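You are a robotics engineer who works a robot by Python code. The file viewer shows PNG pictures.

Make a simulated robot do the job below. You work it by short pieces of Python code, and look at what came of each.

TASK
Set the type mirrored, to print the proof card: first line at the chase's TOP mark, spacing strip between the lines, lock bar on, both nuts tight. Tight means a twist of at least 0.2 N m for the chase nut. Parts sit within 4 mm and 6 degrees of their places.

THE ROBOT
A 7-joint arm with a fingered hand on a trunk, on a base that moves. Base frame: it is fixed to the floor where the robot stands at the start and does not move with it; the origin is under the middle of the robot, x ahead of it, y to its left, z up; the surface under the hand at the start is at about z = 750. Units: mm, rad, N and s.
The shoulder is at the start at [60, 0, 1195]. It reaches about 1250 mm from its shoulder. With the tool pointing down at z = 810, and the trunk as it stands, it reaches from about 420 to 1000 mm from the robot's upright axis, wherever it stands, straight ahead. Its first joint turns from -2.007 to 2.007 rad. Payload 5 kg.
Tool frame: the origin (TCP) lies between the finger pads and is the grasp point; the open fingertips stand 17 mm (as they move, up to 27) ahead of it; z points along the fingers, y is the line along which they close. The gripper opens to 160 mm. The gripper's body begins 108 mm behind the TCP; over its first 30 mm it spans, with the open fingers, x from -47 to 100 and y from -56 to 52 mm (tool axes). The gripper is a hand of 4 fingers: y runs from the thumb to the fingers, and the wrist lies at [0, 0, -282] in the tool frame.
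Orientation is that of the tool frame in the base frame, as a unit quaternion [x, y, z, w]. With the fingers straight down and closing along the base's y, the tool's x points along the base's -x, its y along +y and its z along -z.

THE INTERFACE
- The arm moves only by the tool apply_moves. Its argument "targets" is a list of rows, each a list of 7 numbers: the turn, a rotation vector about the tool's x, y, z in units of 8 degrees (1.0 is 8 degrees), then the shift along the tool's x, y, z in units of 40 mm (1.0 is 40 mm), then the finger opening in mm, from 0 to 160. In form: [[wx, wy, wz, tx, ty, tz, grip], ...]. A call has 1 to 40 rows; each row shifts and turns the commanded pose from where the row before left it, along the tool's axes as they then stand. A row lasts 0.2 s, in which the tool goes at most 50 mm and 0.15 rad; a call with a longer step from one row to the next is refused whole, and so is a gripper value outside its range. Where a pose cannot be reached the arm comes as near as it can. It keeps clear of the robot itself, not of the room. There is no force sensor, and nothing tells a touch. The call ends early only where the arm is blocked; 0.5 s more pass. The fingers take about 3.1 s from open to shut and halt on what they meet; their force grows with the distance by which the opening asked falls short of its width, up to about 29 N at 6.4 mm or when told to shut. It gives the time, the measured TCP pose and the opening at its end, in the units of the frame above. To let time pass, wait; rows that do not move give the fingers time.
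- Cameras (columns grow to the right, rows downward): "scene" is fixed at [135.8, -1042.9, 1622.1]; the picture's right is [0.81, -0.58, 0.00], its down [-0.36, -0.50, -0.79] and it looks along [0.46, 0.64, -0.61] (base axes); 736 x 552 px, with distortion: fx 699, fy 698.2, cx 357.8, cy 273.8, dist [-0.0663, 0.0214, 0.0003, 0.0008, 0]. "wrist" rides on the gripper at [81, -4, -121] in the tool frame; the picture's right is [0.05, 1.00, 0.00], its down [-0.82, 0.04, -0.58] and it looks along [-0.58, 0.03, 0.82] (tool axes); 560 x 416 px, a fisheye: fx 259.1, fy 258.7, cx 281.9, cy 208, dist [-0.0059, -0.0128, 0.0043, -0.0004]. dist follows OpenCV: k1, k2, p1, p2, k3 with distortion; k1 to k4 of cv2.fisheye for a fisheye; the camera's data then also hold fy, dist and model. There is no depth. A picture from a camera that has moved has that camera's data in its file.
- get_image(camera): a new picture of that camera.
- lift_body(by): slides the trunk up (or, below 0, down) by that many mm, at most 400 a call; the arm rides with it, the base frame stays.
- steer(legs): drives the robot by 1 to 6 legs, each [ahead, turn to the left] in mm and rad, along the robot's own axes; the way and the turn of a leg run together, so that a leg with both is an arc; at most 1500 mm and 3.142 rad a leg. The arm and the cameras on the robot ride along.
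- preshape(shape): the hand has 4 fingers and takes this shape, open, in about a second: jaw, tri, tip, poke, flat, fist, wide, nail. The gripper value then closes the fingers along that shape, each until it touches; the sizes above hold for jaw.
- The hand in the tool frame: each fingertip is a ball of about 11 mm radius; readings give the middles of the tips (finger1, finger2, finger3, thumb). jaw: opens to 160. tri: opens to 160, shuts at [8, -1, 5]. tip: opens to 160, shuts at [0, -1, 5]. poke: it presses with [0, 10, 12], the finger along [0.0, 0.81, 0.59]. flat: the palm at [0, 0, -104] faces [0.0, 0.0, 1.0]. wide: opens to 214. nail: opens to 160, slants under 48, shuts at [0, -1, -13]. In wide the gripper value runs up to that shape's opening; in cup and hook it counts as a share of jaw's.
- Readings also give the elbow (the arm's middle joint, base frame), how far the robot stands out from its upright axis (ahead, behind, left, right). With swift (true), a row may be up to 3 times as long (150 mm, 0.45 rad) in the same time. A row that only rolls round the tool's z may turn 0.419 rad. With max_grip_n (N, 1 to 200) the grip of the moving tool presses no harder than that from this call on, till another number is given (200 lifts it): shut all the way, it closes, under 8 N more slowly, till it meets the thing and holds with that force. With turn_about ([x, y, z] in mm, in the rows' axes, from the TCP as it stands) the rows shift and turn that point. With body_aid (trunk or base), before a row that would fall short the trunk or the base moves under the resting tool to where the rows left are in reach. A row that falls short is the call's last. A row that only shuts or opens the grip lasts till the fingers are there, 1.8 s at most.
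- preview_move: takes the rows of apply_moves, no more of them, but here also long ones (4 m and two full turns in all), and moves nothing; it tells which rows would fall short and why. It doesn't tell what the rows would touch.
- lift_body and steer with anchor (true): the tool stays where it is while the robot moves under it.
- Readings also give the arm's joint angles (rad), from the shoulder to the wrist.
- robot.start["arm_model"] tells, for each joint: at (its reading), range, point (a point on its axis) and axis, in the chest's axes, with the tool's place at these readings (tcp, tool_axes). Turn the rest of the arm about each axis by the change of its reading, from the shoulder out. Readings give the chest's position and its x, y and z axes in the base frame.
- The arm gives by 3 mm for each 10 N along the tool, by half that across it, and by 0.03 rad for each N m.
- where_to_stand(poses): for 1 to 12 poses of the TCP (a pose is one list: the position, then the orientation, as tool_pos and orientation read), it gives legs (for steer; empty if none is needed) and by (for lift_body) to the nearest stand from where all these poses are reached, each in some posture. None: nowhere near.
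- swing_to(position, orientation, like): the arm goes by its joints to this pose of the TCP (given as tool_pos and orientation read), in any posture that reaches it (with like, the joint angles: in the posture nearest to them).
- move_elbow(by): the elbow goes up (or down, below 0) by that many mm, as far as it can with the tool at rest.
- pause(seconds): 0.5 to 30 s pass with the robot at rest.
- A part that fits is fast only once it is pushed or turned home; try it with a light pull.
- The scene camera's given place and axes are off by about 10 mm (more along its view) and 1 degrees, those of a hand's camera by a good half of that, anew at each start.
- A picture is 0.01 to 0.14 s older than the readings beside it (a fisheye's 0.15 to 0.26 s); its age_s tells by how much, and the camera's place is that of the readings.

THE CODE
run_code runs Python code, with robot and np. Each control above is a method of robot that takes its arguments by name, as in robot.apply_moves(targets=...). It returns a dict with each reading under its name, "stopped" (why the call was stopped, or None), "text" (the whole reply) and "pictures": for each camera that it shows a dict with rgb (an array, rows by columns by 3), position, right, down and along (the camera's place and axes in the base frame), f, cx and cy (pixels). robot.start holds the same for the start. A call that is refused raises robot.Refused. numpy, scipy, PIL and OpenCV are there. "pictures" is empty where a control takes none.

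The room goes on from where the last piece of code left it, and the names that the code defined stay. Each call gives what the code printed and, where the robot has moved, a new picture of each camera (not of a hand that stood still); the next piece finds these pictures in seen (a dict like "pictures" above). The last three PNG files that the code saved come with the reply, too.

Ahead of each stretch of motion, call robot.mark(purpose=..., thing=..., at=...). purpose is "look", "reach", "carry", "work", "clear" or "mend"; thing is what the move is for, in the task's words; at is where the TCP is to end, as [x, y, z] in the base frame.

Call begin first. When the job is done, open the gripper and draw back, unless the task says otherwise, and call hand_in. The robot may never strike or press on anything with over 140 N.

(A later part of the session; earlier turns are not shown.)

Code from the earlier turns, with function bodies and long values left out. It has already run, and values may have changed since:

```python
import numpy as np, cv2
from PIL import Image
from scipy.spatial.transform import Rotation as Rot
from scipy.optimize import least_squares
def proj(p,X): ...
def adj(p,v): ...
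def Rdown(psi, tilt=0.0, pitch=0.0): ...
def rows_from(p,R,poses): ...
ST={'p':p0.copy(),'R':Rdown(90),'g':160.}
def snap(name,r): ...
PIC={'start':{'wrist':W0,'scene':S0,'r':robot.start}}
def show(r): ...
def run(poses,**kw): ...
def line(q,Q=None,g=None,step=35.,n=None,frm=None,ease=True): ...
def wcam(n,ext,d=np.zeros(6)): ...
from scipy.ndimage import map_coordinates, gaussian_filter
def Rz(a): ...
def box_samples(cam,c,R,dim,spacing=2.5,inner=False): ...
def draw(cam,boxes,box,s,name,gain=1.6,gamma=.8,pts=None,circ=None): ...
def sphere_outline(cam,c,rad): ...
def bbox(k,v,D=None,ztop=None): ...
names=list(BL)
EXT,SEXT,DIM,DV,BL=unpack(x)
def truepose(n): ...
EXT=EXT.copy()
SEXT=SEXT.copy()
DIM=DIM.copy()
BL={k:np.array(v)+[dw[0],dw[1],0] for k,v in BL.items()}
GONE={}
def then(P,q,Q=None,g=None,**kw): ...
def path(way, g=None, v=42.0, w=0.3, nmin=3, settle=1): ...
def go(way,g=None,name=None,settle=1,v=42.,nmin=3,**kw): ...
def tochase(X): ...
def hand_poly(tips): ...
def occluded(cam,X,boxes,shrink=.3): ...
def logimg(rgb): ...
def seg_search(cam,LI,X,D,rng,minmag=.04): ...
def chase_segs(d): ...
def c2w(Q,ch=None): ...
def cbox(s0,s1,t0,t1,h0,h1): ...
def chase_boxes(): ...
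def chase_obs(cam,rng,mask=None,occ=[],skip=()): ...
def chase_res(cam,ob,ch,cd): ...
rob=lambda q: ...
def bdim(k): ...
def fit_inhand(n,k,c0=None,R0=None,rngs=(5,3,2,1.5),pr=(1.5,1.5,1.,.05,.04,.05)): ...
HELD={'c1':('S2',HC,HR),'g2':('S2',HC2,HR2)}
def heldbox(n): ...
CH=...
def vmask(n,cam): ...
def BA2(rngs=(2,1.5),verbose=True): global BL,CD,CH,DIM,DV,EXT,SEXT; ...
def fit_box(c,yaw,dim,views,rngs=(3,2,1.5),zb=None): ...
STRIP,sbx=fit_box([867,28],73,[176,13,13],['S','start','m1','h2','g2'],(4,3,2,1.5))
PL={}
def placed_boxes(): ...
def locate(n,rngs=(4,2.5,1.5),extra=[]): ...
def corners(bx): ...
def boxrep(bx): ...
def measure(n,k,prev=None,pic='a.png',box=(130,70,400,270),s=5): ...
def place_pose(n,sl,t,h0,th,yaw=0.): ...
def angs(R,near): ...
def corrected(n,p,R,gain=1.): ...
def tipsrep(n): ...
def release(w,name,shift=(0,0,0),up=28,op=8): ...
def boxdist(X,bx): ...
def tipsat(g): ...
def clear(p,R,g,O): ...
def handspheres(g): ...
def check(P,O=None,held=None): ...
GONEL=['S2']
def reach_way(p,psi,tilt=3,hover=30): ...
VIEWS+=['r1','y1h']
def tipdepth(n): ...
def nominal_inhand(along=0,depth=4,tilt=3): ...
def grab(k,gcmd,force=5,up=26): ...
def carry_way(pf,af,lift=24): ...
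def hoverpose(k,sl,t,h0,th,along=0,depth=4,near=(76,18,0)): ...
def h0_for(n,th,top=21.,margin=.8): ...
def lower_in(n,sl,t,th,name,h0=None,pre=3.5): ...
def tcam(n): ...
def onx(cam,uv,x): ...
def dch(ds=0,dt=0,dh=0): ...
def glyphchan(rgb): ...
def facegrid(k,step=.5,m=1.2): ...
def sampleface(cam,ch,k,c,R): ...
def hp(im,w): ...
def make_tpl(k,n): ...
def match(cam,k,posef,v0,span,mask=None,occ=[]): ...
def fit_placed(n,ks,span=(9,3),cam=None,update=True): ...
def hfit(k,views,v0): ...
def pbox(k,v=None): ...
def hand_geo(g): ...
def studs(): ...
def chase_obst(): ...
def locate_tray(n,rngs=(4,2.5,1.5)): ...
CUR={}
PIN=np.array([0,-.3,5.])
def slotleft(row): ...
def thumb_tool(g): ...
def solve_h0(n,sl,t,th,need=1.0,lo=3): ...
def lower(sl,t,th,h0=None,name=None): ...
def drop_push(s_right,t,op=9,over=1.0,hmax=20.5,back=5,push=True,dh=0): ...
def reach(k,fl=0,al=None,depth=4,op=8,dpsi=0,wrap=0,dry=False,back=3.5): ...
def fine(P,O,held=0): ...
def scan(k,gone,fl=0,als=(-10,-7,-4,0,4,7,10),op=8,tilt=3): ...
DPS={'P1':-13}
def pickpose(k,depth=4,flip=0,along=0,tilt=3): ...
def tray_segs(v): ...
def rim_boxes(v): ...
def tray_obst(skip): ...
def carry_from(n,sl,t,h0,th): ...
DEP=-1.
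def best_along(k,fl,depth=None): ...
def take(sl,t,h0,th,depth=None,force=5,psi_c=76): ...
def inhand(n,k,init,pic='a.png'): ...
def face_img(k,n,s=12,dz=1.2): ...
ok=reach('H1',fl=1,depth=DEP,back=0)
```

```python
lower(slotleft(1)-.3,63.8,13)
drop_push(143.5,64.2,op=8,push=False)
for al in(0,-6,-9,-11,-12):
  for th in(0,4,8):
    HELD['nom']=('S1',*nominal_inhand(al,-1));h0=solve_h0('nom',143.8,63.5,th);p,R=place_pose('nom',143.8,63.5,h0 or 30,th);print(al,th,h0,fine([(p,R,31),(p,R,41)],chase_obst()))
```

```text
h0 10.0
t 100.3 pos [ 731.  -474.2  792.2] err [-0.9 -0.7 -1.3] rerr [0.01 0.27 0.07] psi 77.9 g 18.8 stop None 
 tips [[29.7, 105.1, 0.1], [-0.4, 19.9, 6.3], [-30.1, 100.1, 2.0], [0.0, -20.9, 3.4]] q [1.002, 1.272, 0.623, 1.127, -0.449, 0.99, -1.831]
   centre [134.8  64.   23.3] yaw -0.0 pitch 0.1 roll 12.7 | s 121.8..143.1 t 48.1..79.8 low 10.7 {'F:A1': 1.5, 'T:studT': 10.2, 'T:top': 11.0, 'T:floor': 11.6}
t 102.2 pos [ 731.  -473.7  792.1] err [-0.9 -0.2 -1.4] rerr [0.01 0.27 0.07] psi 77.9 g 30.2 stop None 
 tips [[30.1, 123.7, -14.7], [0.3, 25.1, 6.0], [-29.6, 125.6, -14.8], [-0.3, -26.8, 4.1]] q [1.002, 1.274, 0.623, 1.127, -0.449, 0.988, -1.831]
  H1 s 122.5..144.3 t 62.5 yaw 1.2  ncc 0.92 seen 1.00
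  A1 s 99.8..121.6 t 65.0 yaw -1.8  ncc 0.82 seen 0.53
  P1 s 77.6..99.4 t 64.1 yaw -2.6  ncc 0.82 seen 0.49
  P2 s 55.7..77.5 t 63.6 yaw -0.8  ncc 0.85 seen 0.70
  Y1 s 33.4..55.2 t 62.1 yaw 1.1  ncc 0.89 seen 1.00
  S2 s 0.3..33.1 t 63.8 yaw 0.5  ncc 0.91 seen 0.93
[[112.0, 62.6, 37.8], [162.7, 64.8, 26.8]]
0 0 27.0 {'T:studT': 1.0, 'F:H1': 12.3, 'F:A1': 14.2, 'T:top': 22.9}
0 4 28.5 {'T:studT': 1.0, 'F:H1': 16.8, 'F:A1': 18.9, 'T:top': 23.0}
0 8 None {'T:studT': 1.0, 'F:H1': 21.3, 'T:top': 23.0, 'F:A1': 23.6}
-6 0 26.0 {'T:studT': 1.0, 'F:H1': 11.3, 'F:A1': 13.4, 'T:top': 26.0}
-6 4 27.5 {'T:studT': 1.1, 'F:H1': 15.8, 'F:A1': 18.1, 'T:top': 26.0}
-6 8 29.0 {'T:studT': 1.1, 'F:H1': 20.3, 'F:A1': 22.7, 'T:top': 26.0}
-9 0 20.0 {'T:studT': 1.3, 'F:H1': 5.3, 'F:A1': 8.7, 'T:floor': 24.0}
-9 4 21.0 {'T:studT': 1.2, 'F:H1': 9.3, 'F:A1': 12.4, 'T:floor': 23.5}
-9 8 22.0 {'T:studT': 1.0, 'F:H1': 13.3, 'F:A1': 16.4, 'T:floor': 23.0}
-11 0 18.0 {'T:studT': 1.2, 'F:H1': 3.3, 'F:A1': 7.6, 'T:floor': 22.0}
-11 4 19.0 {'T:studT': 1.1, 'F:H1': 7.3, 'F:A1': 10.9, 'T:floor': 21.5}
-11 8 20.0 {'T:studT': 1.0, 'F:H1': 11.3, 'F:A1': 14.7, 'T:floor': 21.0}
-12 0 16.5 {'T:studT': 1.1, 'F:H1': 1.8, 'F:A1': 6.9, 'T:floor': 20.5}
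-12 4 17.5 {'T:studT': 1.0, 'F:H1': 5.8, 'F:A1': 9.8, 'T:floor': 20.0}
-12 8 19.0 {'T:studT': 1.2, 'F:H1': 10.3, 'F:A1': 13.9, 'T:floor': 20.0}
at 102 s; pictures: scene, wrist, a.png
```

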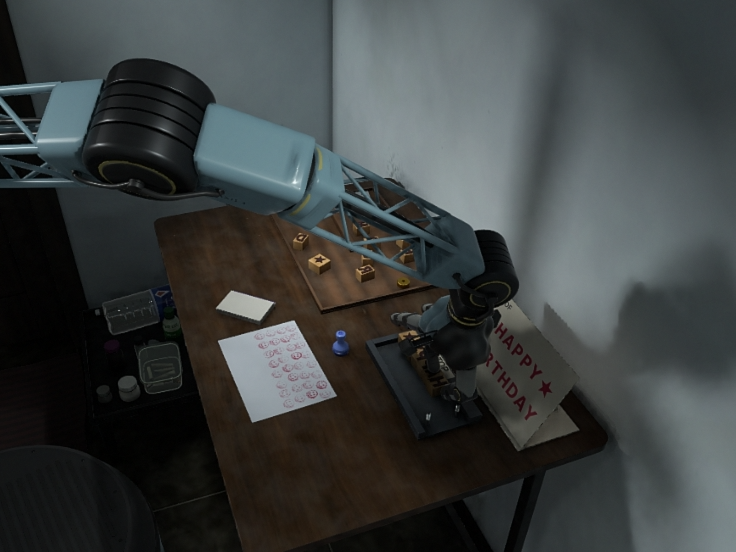

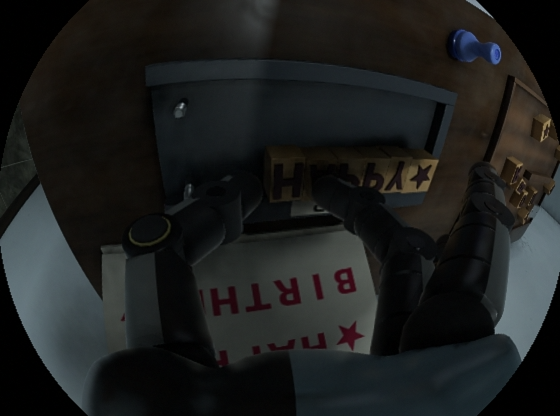

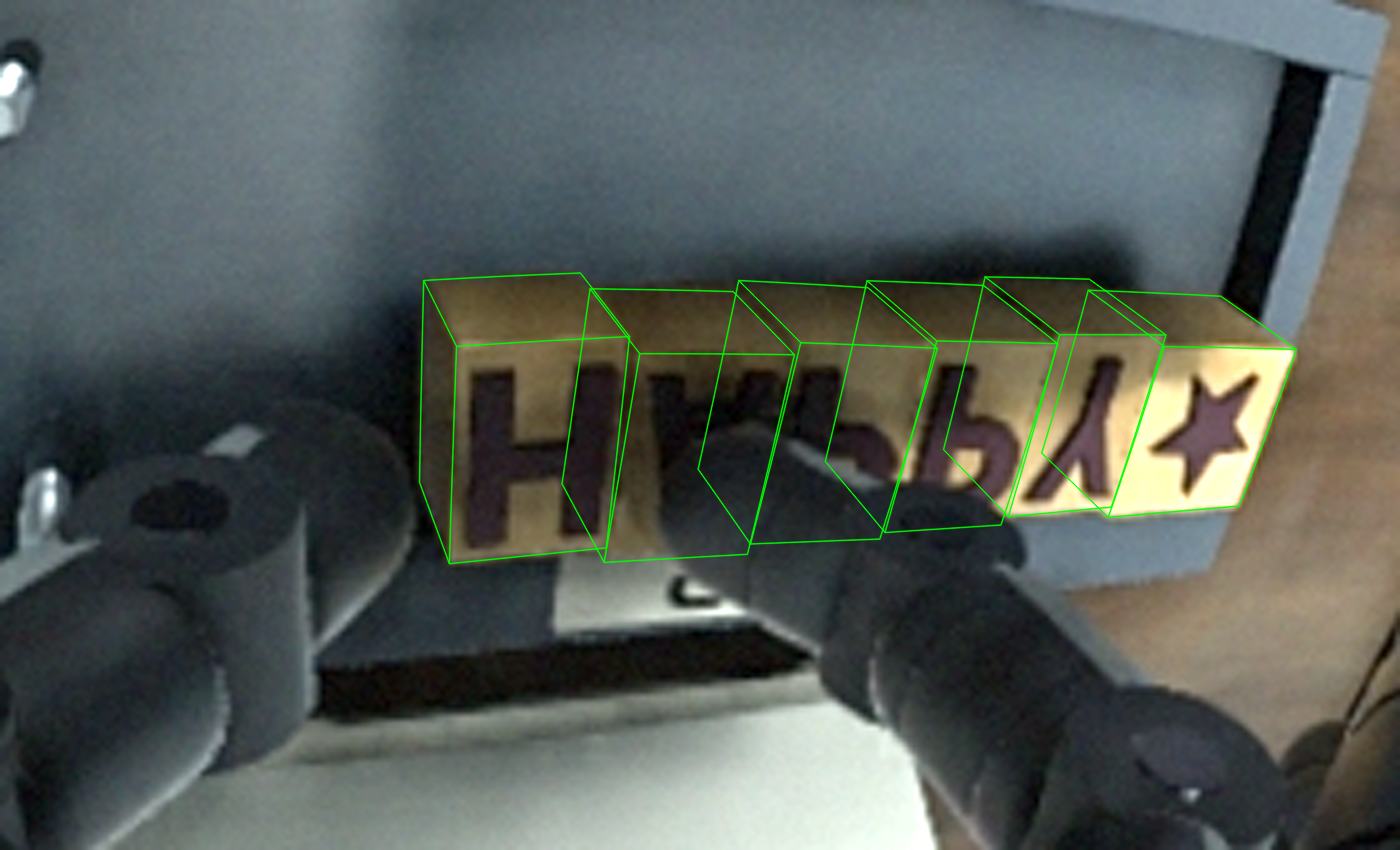

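```python
def inhand_rel(rel,along=0,depth=-1,tilt=3,side=0):
    R0=Rdown(rel,tilt).T;return PIN+R0@[-along,-side,depth-10.5],R0
def place_gen(c,Rb,cen,B): R=B@Rb.T;return cen-R@c,R
DPS['S1']=90;p,psi,Q=pickpose('S1',-1,0,0);print(psi)
c,Rb=inhand_rel(180);pf,Rf=place_gen(c,Rb,c2w([162,63,10.5+14]),Rz(CH[3]))
sv=dict(ST)
for tgt in(166,-194):
    ST.update(sv);P1_=path([(ST['p']+[0,0,30],78,10),(p+[0,0,40],psi,3),(p,psi,3)],41);ST['p']=p;ST['ang']=np.array([psi,3,0]);af=angs(Rf,(tgt,3,0));P2_=path(carry_way(pf,af),28);ST.update(sv)
    PP=P1_+P2_;PP=PP[1::2]+[PP[-1]]
    print(tgt,af.round(1),robot.preview_move(targets=rows_from(ST['p'],ST['R'],PP))['text'][:300],check(P2_,held=33))
for h0 in(6,8,10):
    q,Rq=place_gen(c,Rb,c2w([160.3,63.5,10.5+h0]),Rz(CH[3]));print(h0,fine([(q,Rq,30),(q,Rq,40)],chase_obst()))
```

```text
10.747421555053563
166 [166.2   3.   -0. ] every row is in reach
fingertips at the last pose, as now bent (base frame): [[598.0, -499.0, 815.0], [700.0, -494.0, 790.0], [612.0, -441.0, 816.0], [750.0, -506.0, 789.0]] {'card': 18, 'stamp': 41, 'wall': 145}
-194 [-193.8    3.     0. ] every row is in reach
fingertips at the last pose, as now bent (base frame): [[598.0, -499.0, 815.0], [700.0, -494.0, 790.0], [612.0, -441.0, 816.0], [750.0, -506.0, 789.0]] {'card': 18, 'stamp': 50, 'wall': 145}
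6 {'T:top': -2.0, 'T:H1': 8.0, 'F:H1': 8.7, 'T:floor': 10.0}
8 {'T:top': 0.0, 'T:H1': 8.6, 'F:H1': 9.5, 'T:floor': 12.0}
10 {'T:top': 2.0, 'T:H1': 9.4, 'F:H1': 10.4, 'T:floor': 14.0}
at 102 s; pictures: scene, wrist
```

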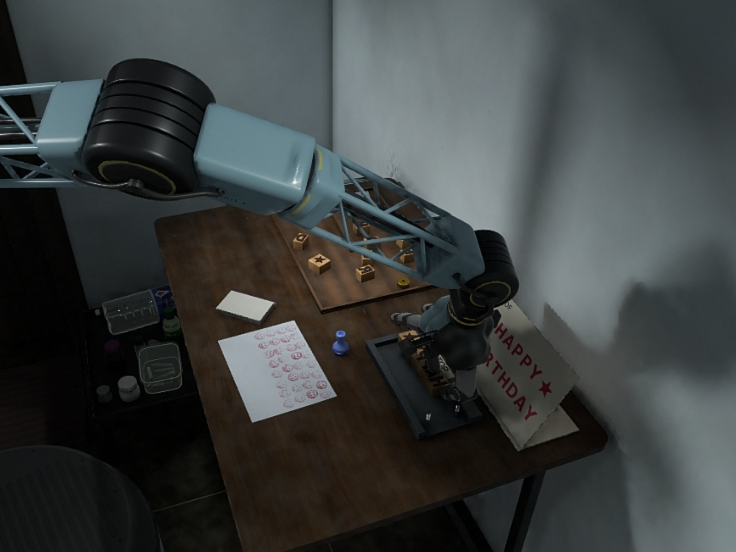

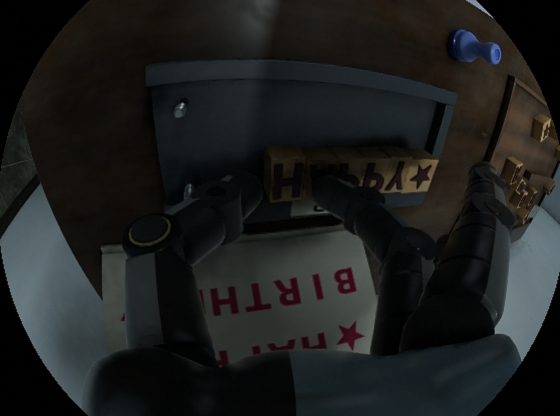

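```python
ok=reach('S1',al=0,depth=-1,back=0);print(ok)
if ok:
    k='S1';pt,Rt=truepose('S1g');p,psi,Q=pickpose(k,-1,0,0);e=p-pt;e=e if np.linalg.norm(e)>1.3 else 0*e
    c,Rb=inhand_rel(180);c0=CUR['inh'][0]-Rt.T@e*.8;c=np.array([c0[0],c[1]+.3,c0[2]])
    P0=line(ST['p']+e,n=1) if e.any() else [];P0.append((ST['p']+e,ST['R'],27))
    pf,Rf=place_gen(c,Rb,c2w([164,62,10.5+15]),Rz(CH[3]));af=angs(Rf,(166,3,0))
    r=run(P0,max_grip_n=5);print(r['grip_width']);GONEL.append(k);GONE[k]=len(VIEWS)
    way=carry_way(pf+[1,1,.5],af);way[2]=(way[2][0]+dch(0,-15,0),*way[2][1:])
    robot.mark(purpose='carry',thing='star type block',at=(pf-[0,0,6]).tolist())
    r=go(way,27,'S1c');inhand('S1c',k,(c,Rb));CUR['last']='S1c'
```

```text
S1 along 0 psi 11 rows 16 {'R': 38, 'rim2': 43, 'stamp': 45, 'rim0': 46, 'B': 52} | {'T:rim2': 0.6, 'F:R': 33.7, 'F:strip': 35.5, 'F:B': 46.4} | {'F:A1': 4.2, 'T:H1': 4.9, 'F:P1': 7.1, 'T:studT': 9.7}
t 105.7 pos [752.3 -68.5 780.5] err [ 0.9  0.1 -0.7] rerr [ 0.05 -0.09  0.21] psi 11.0 g 41.2 stop None 
 tips [[30.4, 123.9, -15.5], [0.0, 30.4, 6.7], [-29.1, 122.1, -12.8], [0.3, -32.9, 4.5]] q [0.182, 0.948, 0.105, 1.717, -0.164, 0.435, -0.168]
pts 224 DV [-1.9  0.   1.5] true-want [0.3 0.9 0.3] tips in block [[-31.2, -0.9, 1.0], [32.1, -1.0, 0.0]]
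True
29.0
t 112.6 pos [ 724.7 -500.9  795.8] err [ 0.4  0.  -2. ] rerr [-0.05 -0.05 -0.09] psi 166.1 g 28.8 stop None 
 tips [[29.7, 99.9, 2.3], [1.4, 23.3, 6.0], [-30.4, 101.3, 1.3], [-0.1, -28.2, 3.5]] q [1.087, 1.382, 0.962, 1.15, -1.103, 1.168, -3.005]
S1c dev [ 0.3 -0.6 -0.5] [-0.3 -0.6 -0.3] DV [ 0.4 -2.  -0.7] true-cmd [ 2.1 -4.9 -1.7] tips [[-24.0, -1.7, 0.8], [27.6, -0.4, 0.8]]
   centre [167.3  66.6  24.7] yaw 0.5 pitch -0.0 roll 0.6 | s 150.6..183.7 t 50.6..82.7 low 14.1
   {'T:top': 6.4, 'F:H1': 17.8, 'T:H1': 18.3, 'T:floor': 18.3}
at 113 s; pictures: scene, wrist, b.png, a.png
```

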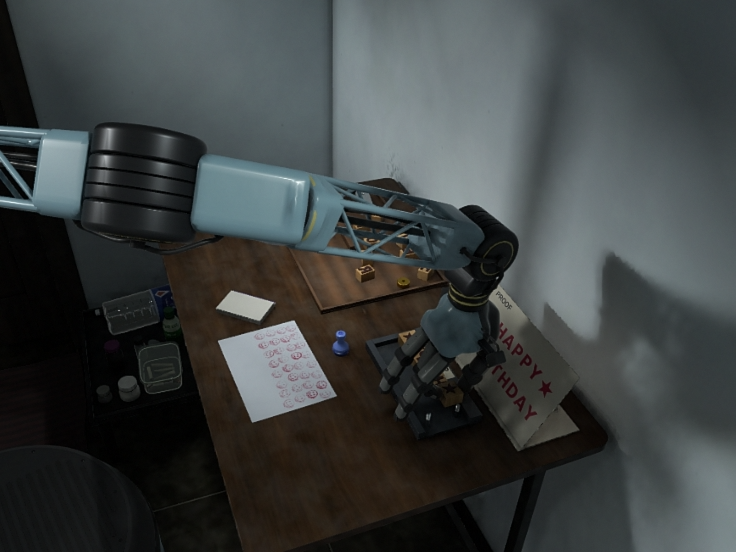

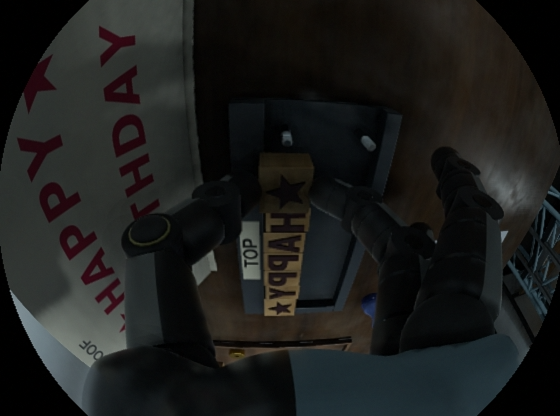

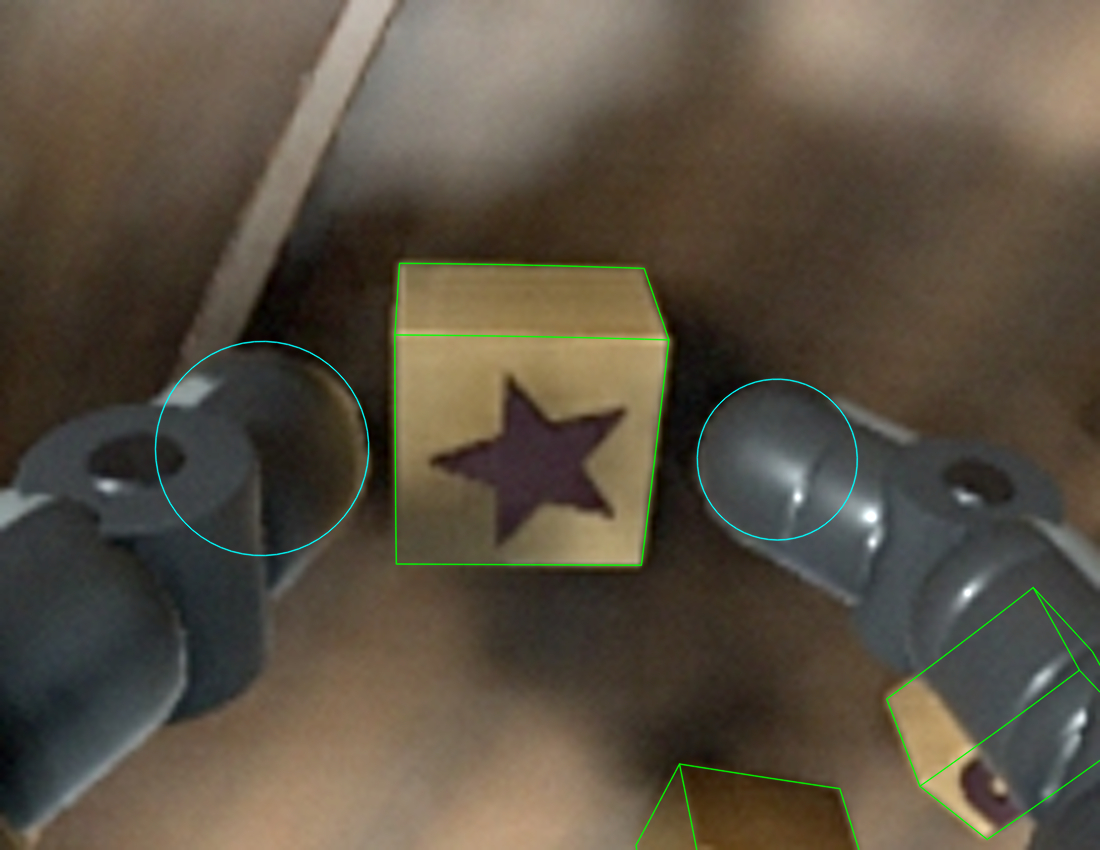

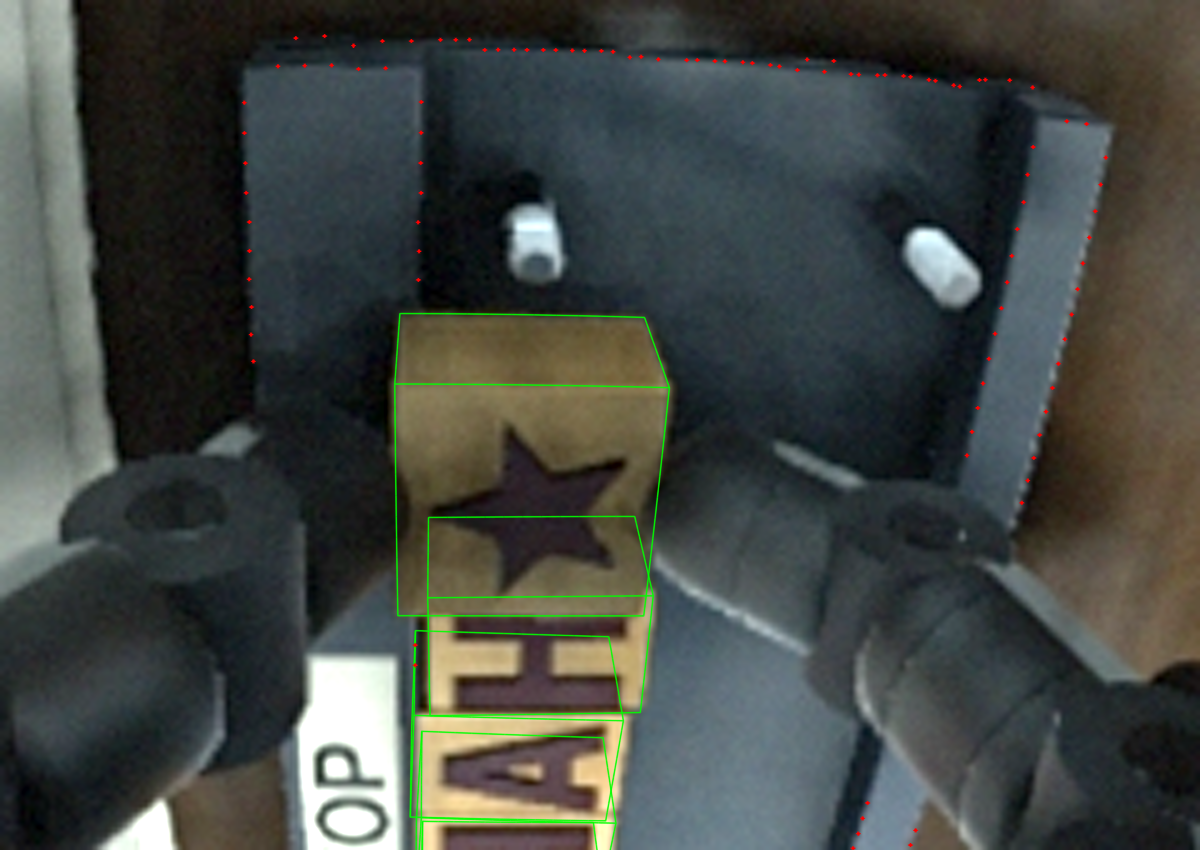

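```python
def move_held(n,cen,name,B=None,v=5,settle=2):
    k,c,Rb=HELD[n];p,R=corrected(n,*place_gen(c,Rb,c2w(cen),Rz(CH[3]) if B is None else B));a=angs(R,ST['ang'])
    r=go([(p,*a)],name=name,v=v,settle=settle);HELD[name]=HELD[n];ob=locate(name);CUR['last']=name
    print('  DV',DV[name][:3].round(1),boxrep(heldbox(name)[0]),fine([(*truepose(name),ST['g']+3)],chase_obst()));return ob
ob=move_held('S1c',[163,63.2,10.5+13],'S1d')
fit_placed('S1d',['H1','A1','P1','P2','Y1','S2'],(2,3),update=False)
draw(wcam('S1d',EXT,DV['S1d']),heldbox('S1d')+placed_boxes(),(200,90,420,330),5,'a.png',gain=3,pts=ob[2]);
```

```text
t 113.9 pos [ 721.9 -496.   794.9] err [-0.1 -0.2 -1.6] rerr [-0.03 -0.05 -0.1 ] psi 165.6 g 28.8 stop None 
 tips [[29.7, 99.9, 2.3], [1.4, 23.3, 6.0], [-30.4, 101.3, 1.3], [-0.1, -28.2, 3.5]] q [1.089, 1.37, 0.953, 1.178, -1.108, 1.155, -2.976]
  DV [ 1.4 -2.6 -0.9] centre [162.3  61.9  24.1] yaw -0.2 pitch 0.0 roll 0.0 | s 145.8..178.8 t 45.9..77.8 low 13.6 {'T:top': 5.6, 'T:H1': 12.0, 'F:H1': 14.5, 'T:floor': 17.6}
  H1 s 123.0..144.8 t 62.0 yaw 2.7  ncc 0.84 seen 0.62
  A1 s 99.7..121.5 t 65.0 yaw 0.3  ncc 0.75 seen 1.00
  P1 s 77.6..99.5 t 63.5 yaw -2.2  ncc 0.86 seen 1.00
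  P2 s 55.6..77.5 t 63.2 yaw -0.6  ncc 0.83 seen 1.00
  Y1 s 33.4..55.2 t 61.7 yaw 0.6  ncc 0.83 seen 1.00
  S2 s 0.1..33.0 t 63.1 yaw 0.6  ncc 0.82 seen 1.00
at 114 s; pictures: scene, wrist, a.png
```

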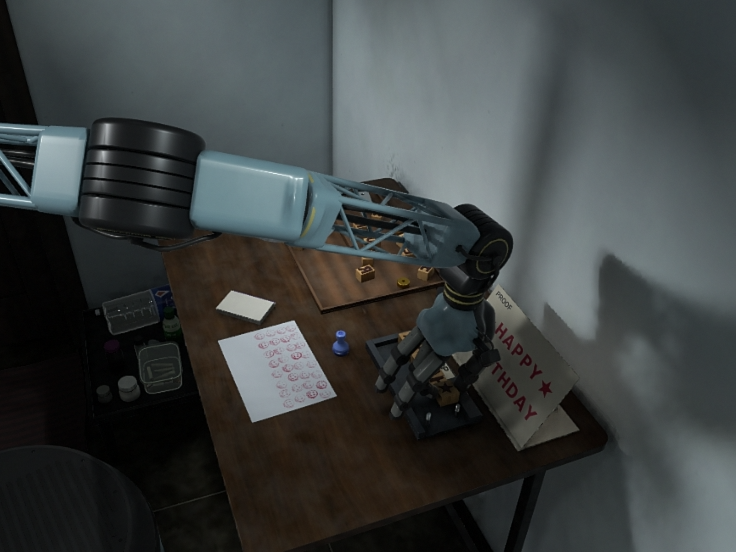

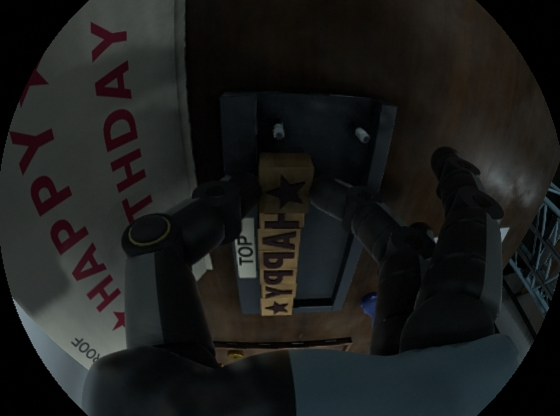

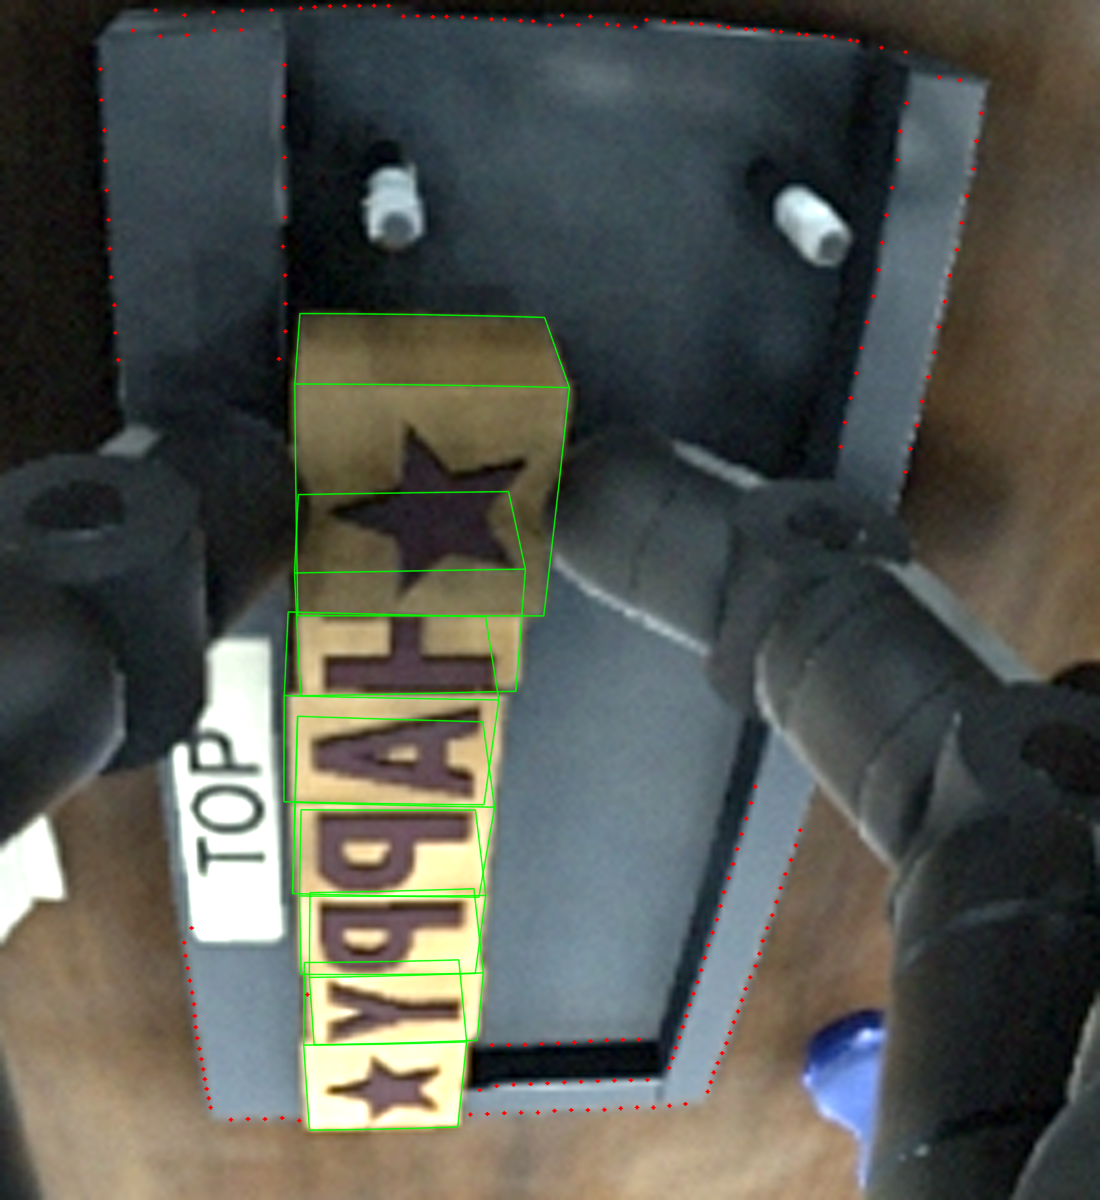

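```python
p1=ST['p']+dch(0,1.6,-4.6);p2=p1+dch(-3.2,0,0)
P=line(p1,n=3);P=then(P,p2,n=3);r=run(P+[P[-1]]);show(r);snap('S1e',r);HELD['S1e']=HELD['S1d'];locate('S1e');CUR['last']='S1e'
print(boxrep(heldbox('S1e')[0]),fine([(*truepose('S1e'),30)],chase_obst()))
b=tochase(heldbox('S1e')[0][0])
if b[2]<21.5 and 62<b[1]<64.8: 
    drop_push(176,64,op=6,push=False);draw(wcam('S1p',EXT,DV['S1p']),placed_boxes(),(200,90,420,330),5,'a.png',gain=3)
```

```text
t 115.4 pos [ 724.7 -495.3  789.9] err [ 0.4 -2.3 -2. ] rerr [-0.03 -0.05 -0.1 ] psi 165.6 g 28.8 stop None 
 tips [[29.7, 99.9, 2.3], [1.4, 23.3, 6.0], [-30.4, 101.3, 1.3], [-0.1, -28.2, 3.5]] q [1.082, 1.377, 0.948, 1.173, -1.108, 1.152, -2.974]
centre [160.3  63.5  19.3] yaw -0.1 pitch -0.0 roll 0.1 | s 143.8..176.8 t 47.5..79.4 low 8.8 {'T:top': 0.9, 'T:H1': 9.1, 'F:H1': 10.0, 'T:floor': 12.9}
t 117.0 pos [ 723.  -493.9  789.7] err [-1.3 -0.9 -2.2] rerr [-0.03 -0.05 -0.1 ] psi 165.6 g 38.2 stop None 
 tips [[30.1, 123.9, -14.0], [-0.2, 29.9, 5.8], [-30.3, 122.7, -12.8], [0.0, -32.3, 3.3]] q [1.082, 1.377, 0.948, 1.173, -1.108, 1.154, -2.974]
  S1 s 145.4..178.3 t 63.4 yaw -0.0  ncc 0.94 seen 1.00
  H1 s 122.6..144.4 t 61.6 yaw -0.3  ncc 0.83 seen 1.00
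  A1 s 99.9..121.7 t 64.7 yaw 0.5  ncc 0.74 seen 1.00
  P1 s 78.0..99.9 t 63.3 yaw -2.3  ncc 0.83 seen 1.00
  P2 s 55.7..77.6 t 63.1 yaw -1.7  ncc 0.85 seen 1.00
  Y1 s 33.6..55.5 t 61.5 yaw 1.1  ncc 0.83 seen 1.00
  S2 s 0.3..33.1 t 63.1 yaw 0.7  ncc 0.83 seen 1.00
[[159.6, 32.9, 31.5], [160.3, 95.2, 31.1]]
at 117 s; pictures: scene, wrist, a.png
```

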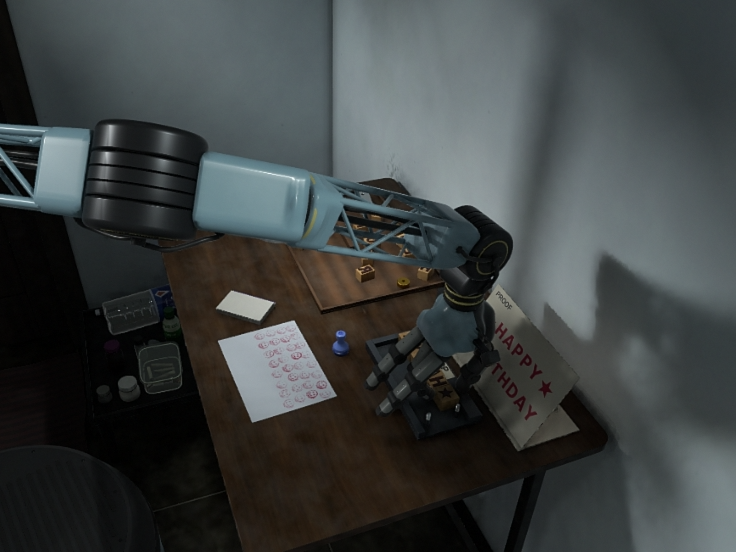

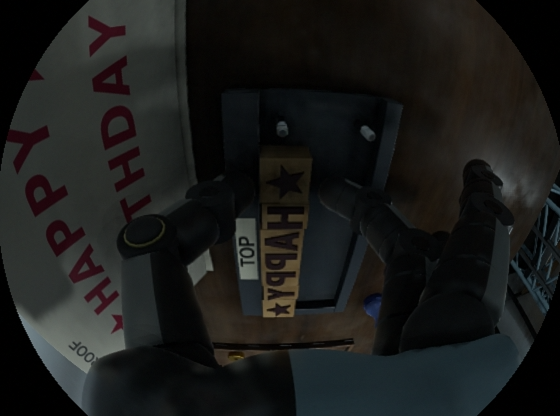

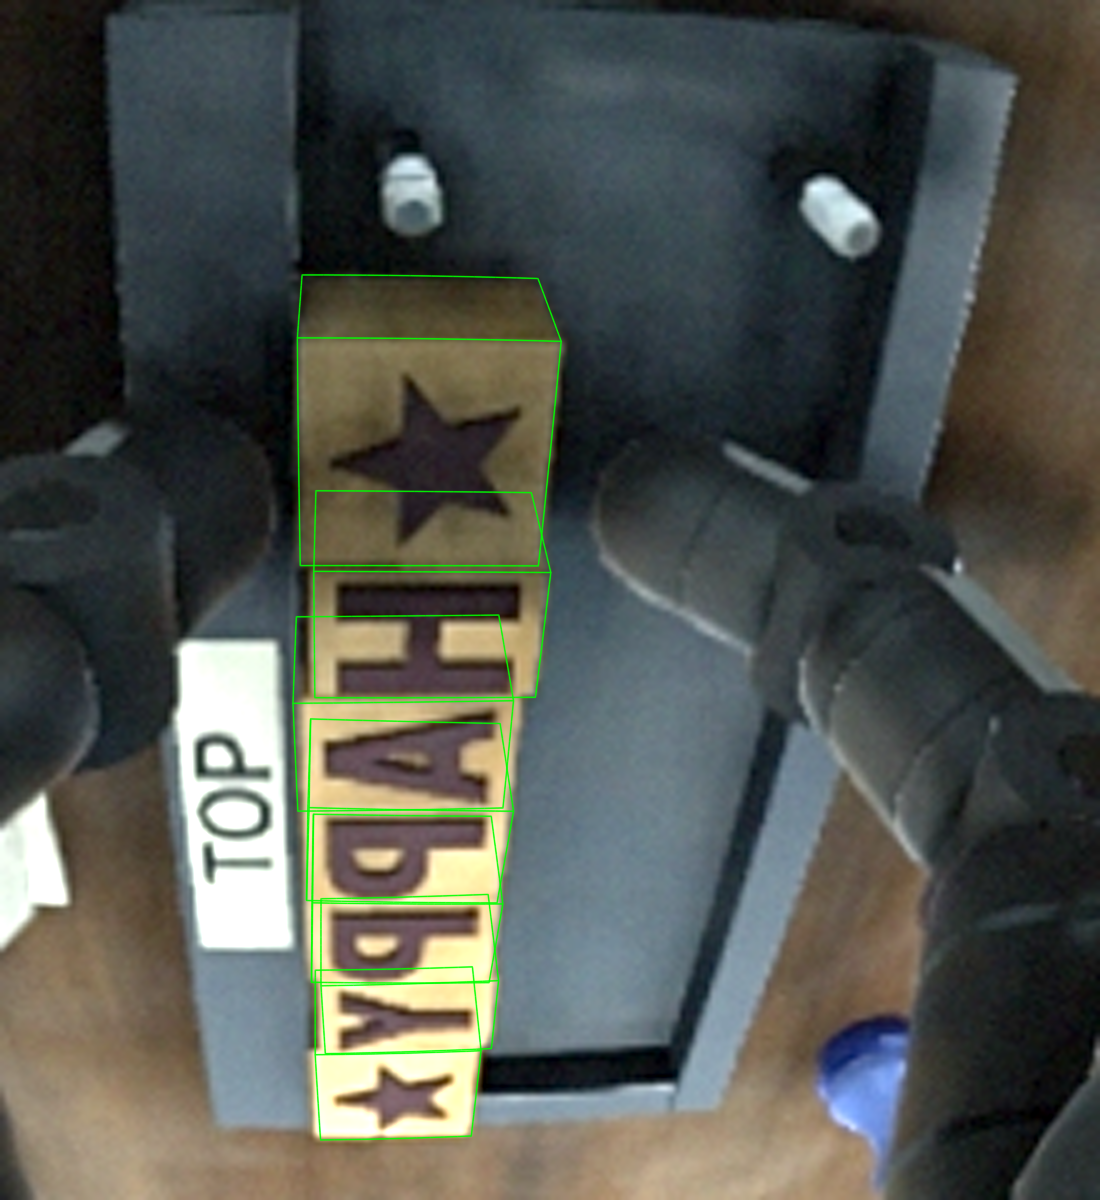

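```python
def fit_box2(x,views,rngs=(2.5,2,1.5),present=None):
    zb=DIM[4]-DIM[3];x=np.array(x,float);B=lambda x:(np.array([x[0],x[1],zb+x[5]/2]),Rz(x[2]),x[3:6])
    cams={n:(adj(PIC[n[2:]]['scene'],SEXT) if n[:2]=='S:' else wcam(n,EXT,DV[n])) for n in views}
    for rng in rngs:
        ob={}
        for n,cam in cams.items():
            c,Rb,dm=B(x);sm=box_samples(cam,c,Rb,dm,inner=True,spacing=1.5);U=np.array([s[0] for s in sm]);D=np.array([s[1] for s in sm])*dm@Rb.T;D/=np.linalg.norm(D,axis=1,keepdims=True)
            X=c+(U*dm)@Rb.T;ok,uv,nn=seg_search(cam,logimg(cam['rgb']),X,D,rng);ok&=~occluded(cam,X,[bbox(k,BL[k]) for k in names],-1.)
            if n[:2]!='S:': u0=proj(cam,X);ok&=map_coordinates(hand_poly(PIC[n]['r']['fingertips']),[u0[:,1],u0[:,0]],order=0,mode='nearest')==0
            ob[n]=U[ok],uv[ok],nn[ok]
        def res(x):
            c,Rb,dm=B(x);return np.concatenate([rob(((proj(cams[n],c+(U*dm)@Rb.T)-uv)*nn).sum(1)/.4) for n,(U,uv,nn) in ob.items()])
        x=least_squares(res,x).x
    return x,B(x)
STRIP,sbx=fit_box2(STRIP,['S:S1p','S:start','m1','h2','g2','g0','y1h','A1g','H1g','S1g','P1g']);print(STRIP.round(2))
Image.fromarray(np.vstack([draw(wcam(n,EXT,DV[n]),[sbx],(0,20,400,200),3.5,None,gain=2.5) for n in('A1g','H1g')])).save('a.png')
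O=tray_obst(GONEL+['strip']);ztop=DIM[4]-DIM[3]+STRIP[5]
for al in(0,5,10,15,20):
    Q=Rdown(STRIP[2]-90,3);p=np.array([STRIP[0],STRIP[1],ztop+2.3])+Rz(STRIP[2])@[al,0,0]-Q@PIN
    print(al,fine([(p,Q,22),(p,Q,12)],O),check([(p,Q,22)],O))
for th in(15,20,25):
  for tb in(38,44,47):
    R0=Rdown(-90,3).T;c=PIN+R0@[-10,0,-2.3-7.2];B=Rz(CH[3]+90)@Rot.from_euler('x',-th,degrees=True).as_matrix();a=np.radians(th)
    for h0 in np.arange(0,25,.5):
        cen=c2w([89.5,tb,h0+14*np.sin(a)])-B@[0,-7,-7.2];q,Rq=place_gen(c,R0,cen,B);f=fine([(q,Rq,12),(q,Rq,22)],chase_obst())
        if min(f.values())>.3: break
    print(th,tb,h0,angs(Rq,(-14,th,0)).round(),f,check([(q,Rq,22)]))
```

```text
[868.71  25.52  72.96 177.59  13.64  14.99]
0 {'F:N': 2.5, 'F:Y2': 25.7, 'T:N': 30.3, 'T:D': 37.8} {'N': 3, 'Y2': 13, 'nut1': 15, 'rim3': 23, 'bar': 26}
5 {'F:N': 7.4, 'F:Y2': 25.5, 'T:N': 32.0, 'T:D': 40.7} {'N': 8, 'nut1': 15, 'Y2': 15, 'rim3': 23, 'bar': 25}
10 {'F:N': 12.3, 'F:Y2': 25.9, 'T:N': 34.2, 'F:bar': 37.0} {'N': 13, 'nut1': 16, 'Y2': 19, 'rim3': 23, 'bar': 24}
15 {'F:N': 17.3, 'F:Y2': 26.9, 'F:bar': 33.4, 'T:N': 36.8} {'N': 18, 'nut1': 18, 'Y2': 22, 'rim3': 23, 'bar': 24}
20 {'F:N': 22.2, 'F:Y2': 28.6, 'F:bar': 30.0, 'T:N': 39.7} {'Y2': 20, 'nut1': 21, 'rim3': 23, 'N': 23, 'bar': 23}
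15 38 15.0 [-14.  18.   0.] {'F:P2': 0.7, 'F:P1': 0.8, 'T:bot': 1.2, 'T:floor': 8.8} {'card': 25, 'stamp': 65, 'wall': 149}
15 44 15.0 [-14.  18.   0.] {'F:P2': 0.7, 'F:P1': 0.7, 'T:bot': 5.4, 'T:floor': 8.8} {'card': 20, 'stamp': 67, 'wall': 143}
15 47 15.0 [-14.  18.   0.] {'F:P2': 0.7, 'F:P1': 0.7, 'T:bot': 7.3, 'T:floor': 8.8} {'card': 17, 'stamp': 67, 'wall': 140}
20 38 16.0 [-14.  23.   0.] {'T:bot': 0.4, 'F:P2': 3.7, 'F:P1': 3.8, 'T:floor': 8.1} {'card': 35, 'stamp': 63, 'wall': 155}
20 44 13.0 [-14.  23.   0.] {'F:P2': 0.7, 'F:P1': 0.7, 'T:bot': 2.1, 'T:floor': 5.1} {'card': 29, 'stamp': 64, 'wall': 149}
20 47 13.0 [-14.  23.   0.] {'F:P2': 0.7, 'F:P1': 0.7, 'T:bot': 3.9, 'T:floor': 5.1} {'card': 26, 'stamp': 65, 'wall': 146}
25 38 17.0 [-14.  28.  -0.] {'T:bot': 0.7, 'F:P2': 6.6, 'F:P1': 6.7, 'T:floor': 7.5} {'card': 46, 'stamp': 62, 'wall': 162}
25 44 13.5 [-14.  28.  -0.] {'T:bot': 0.7, 'F:P2': 3.0, 'F:P1': 3.0, 'T:floor': 4.0} {'card': 39, 'stamp': 63, 'wall': 156}
25 47 11.5 [-14.  28.  -0.] {'T:bot': 0.7, 'F:P2': 1.0, 'F:P1': 1.0, 'T:floor': 2.0} {'card': 36, 'stamp': 64, 'wall': 153}
at 117 s; pictures: a.png
```

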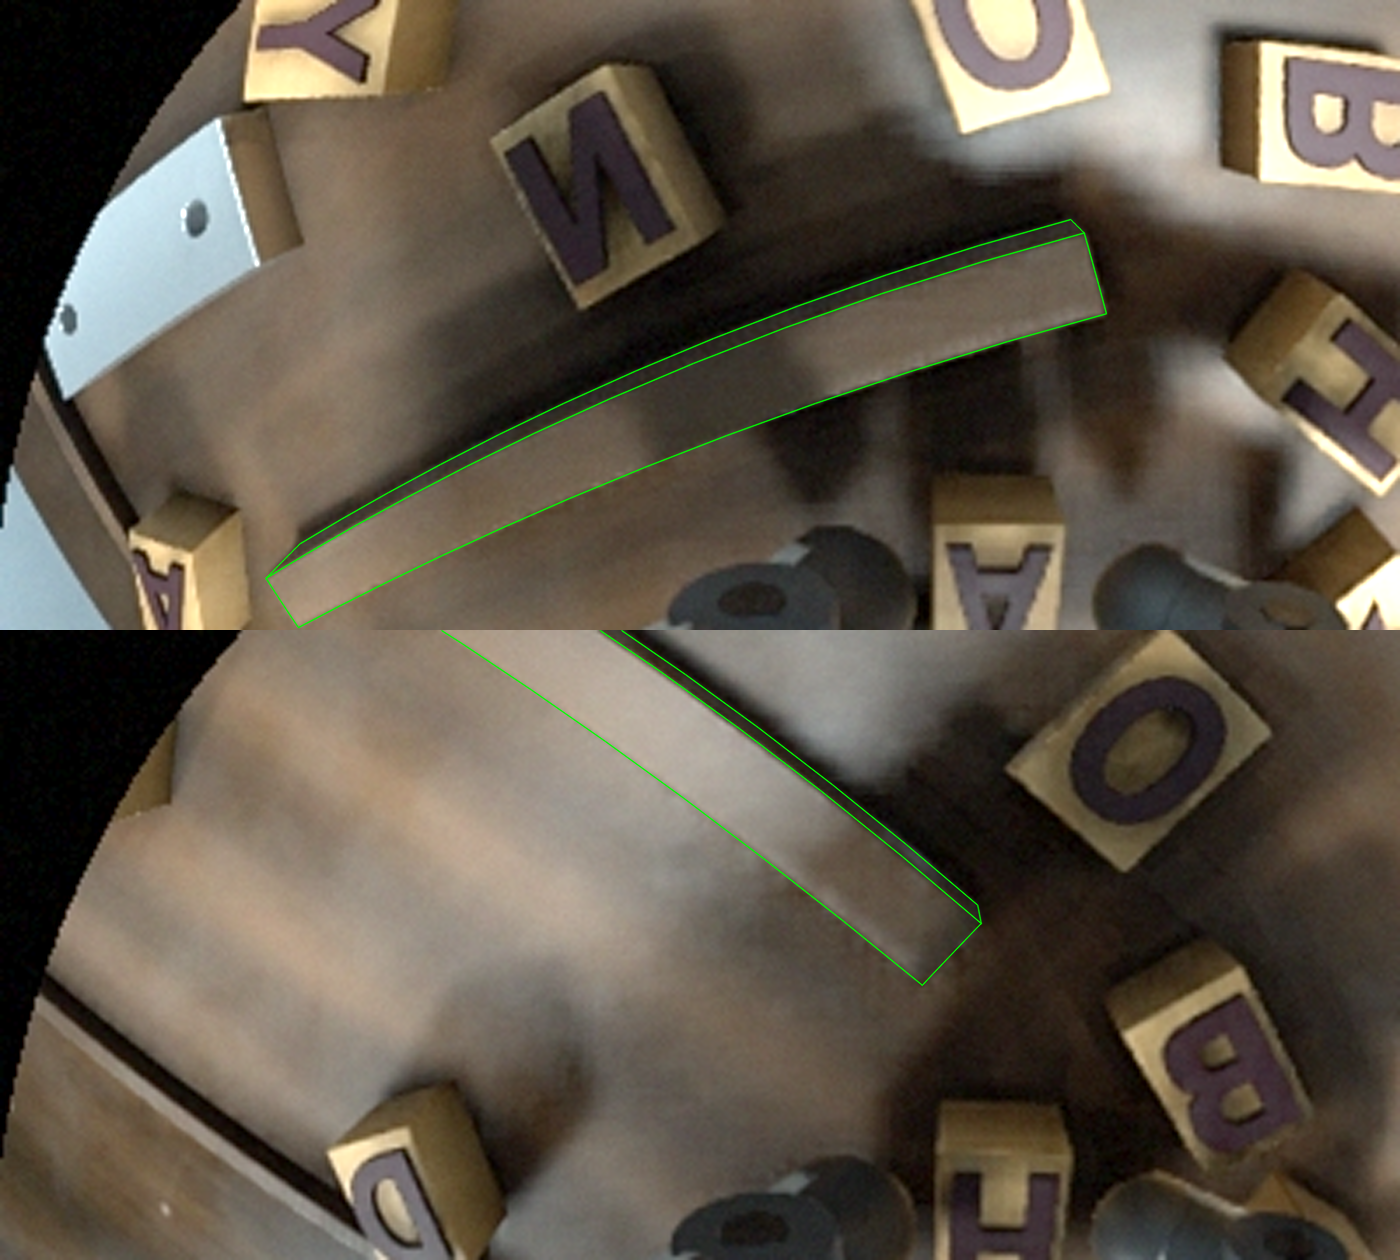

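```python
SD=STRIP[3:6].copy();AL=2.5
Q=Rdown(STRIP[2]-90,3);ps=np.array([STRIP[0],STRIP[1],ztop+2.0])+Rz(STRIP[2])@[AL,0,0]-Q@PIN;psi=STRIP[2]-90
p0_=ST['p'];top=ps+[0,0,28]
way=[(p0_+dch(0,-2,28),165.6,3),(p0_+(top-p0_)*.25+[-25,0,45],140,3),(p0_+(top-p0_)*.85+[0,0,25],psi+12,3),(top,psi,3),(ps,psi,3)]
P=path(way,[38,38,38,22]);print(len(P),check(P[2:-4],dict(tray_obst(GONEL+['strip']),**{j:pbox(j) for j in PL})),robot.preview_move(targets=rows_from(ST['p'],ST['R'],P))['text'][:40])
robot.mark(purpose='reach',thing='spacing strip',at=ps.tolist())
r=go(way,[38,38,38,22],'stg');locate_tray('stg');pt,Rt=truepose('stg');print('true-want',(pt-ps).round(1),DV['stg'][:3].round(1))
print([(sbx[1].T@(pt+Rt@np.array(r['fingertips'][i])-sbx[0])-[0,0,7.5]).round(1) for i in(1,3)])
cam=wcam('stg',EXT,DV['stg']);draw(cam,[sbx],(170,20,400,310),4,'a.png',gain=2.5,circ=[sphere_outline(cam,pt+Rt@np.array(r['fingertips'][i]),a) for i,a in((1,10),(3,13))]);
```

```text
30 {'N': 31, 'O': 37, 'A1': 39, 'H1': 40, 'R': 40} every row is in reach
fingertips at the 
t 123.3 pos [869.7  28.  776.5] err [0.2 0.1 0.1] rerr [0.05 0.13 0.21] psi -16.8 g 21.6 stop None 
 tips [[29.3, 124.4, -14.4], [0.7, 21.1, 5.6], [-30.1, 125.5, -14.4], [-0.1, -23.9, 3.8]] q [0.173, 1.143, 0.36, 1.33, -0.531, 0.714, 0.677]
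true-want [2.4 0.9 1. ] [-0.5 -0.5  1.3]
[array([  4.9, -23.4,   3.4]), array([ 3.9, 21.6,  3. ])]
at 123 s; pictures: scene, wrist, a.png
```

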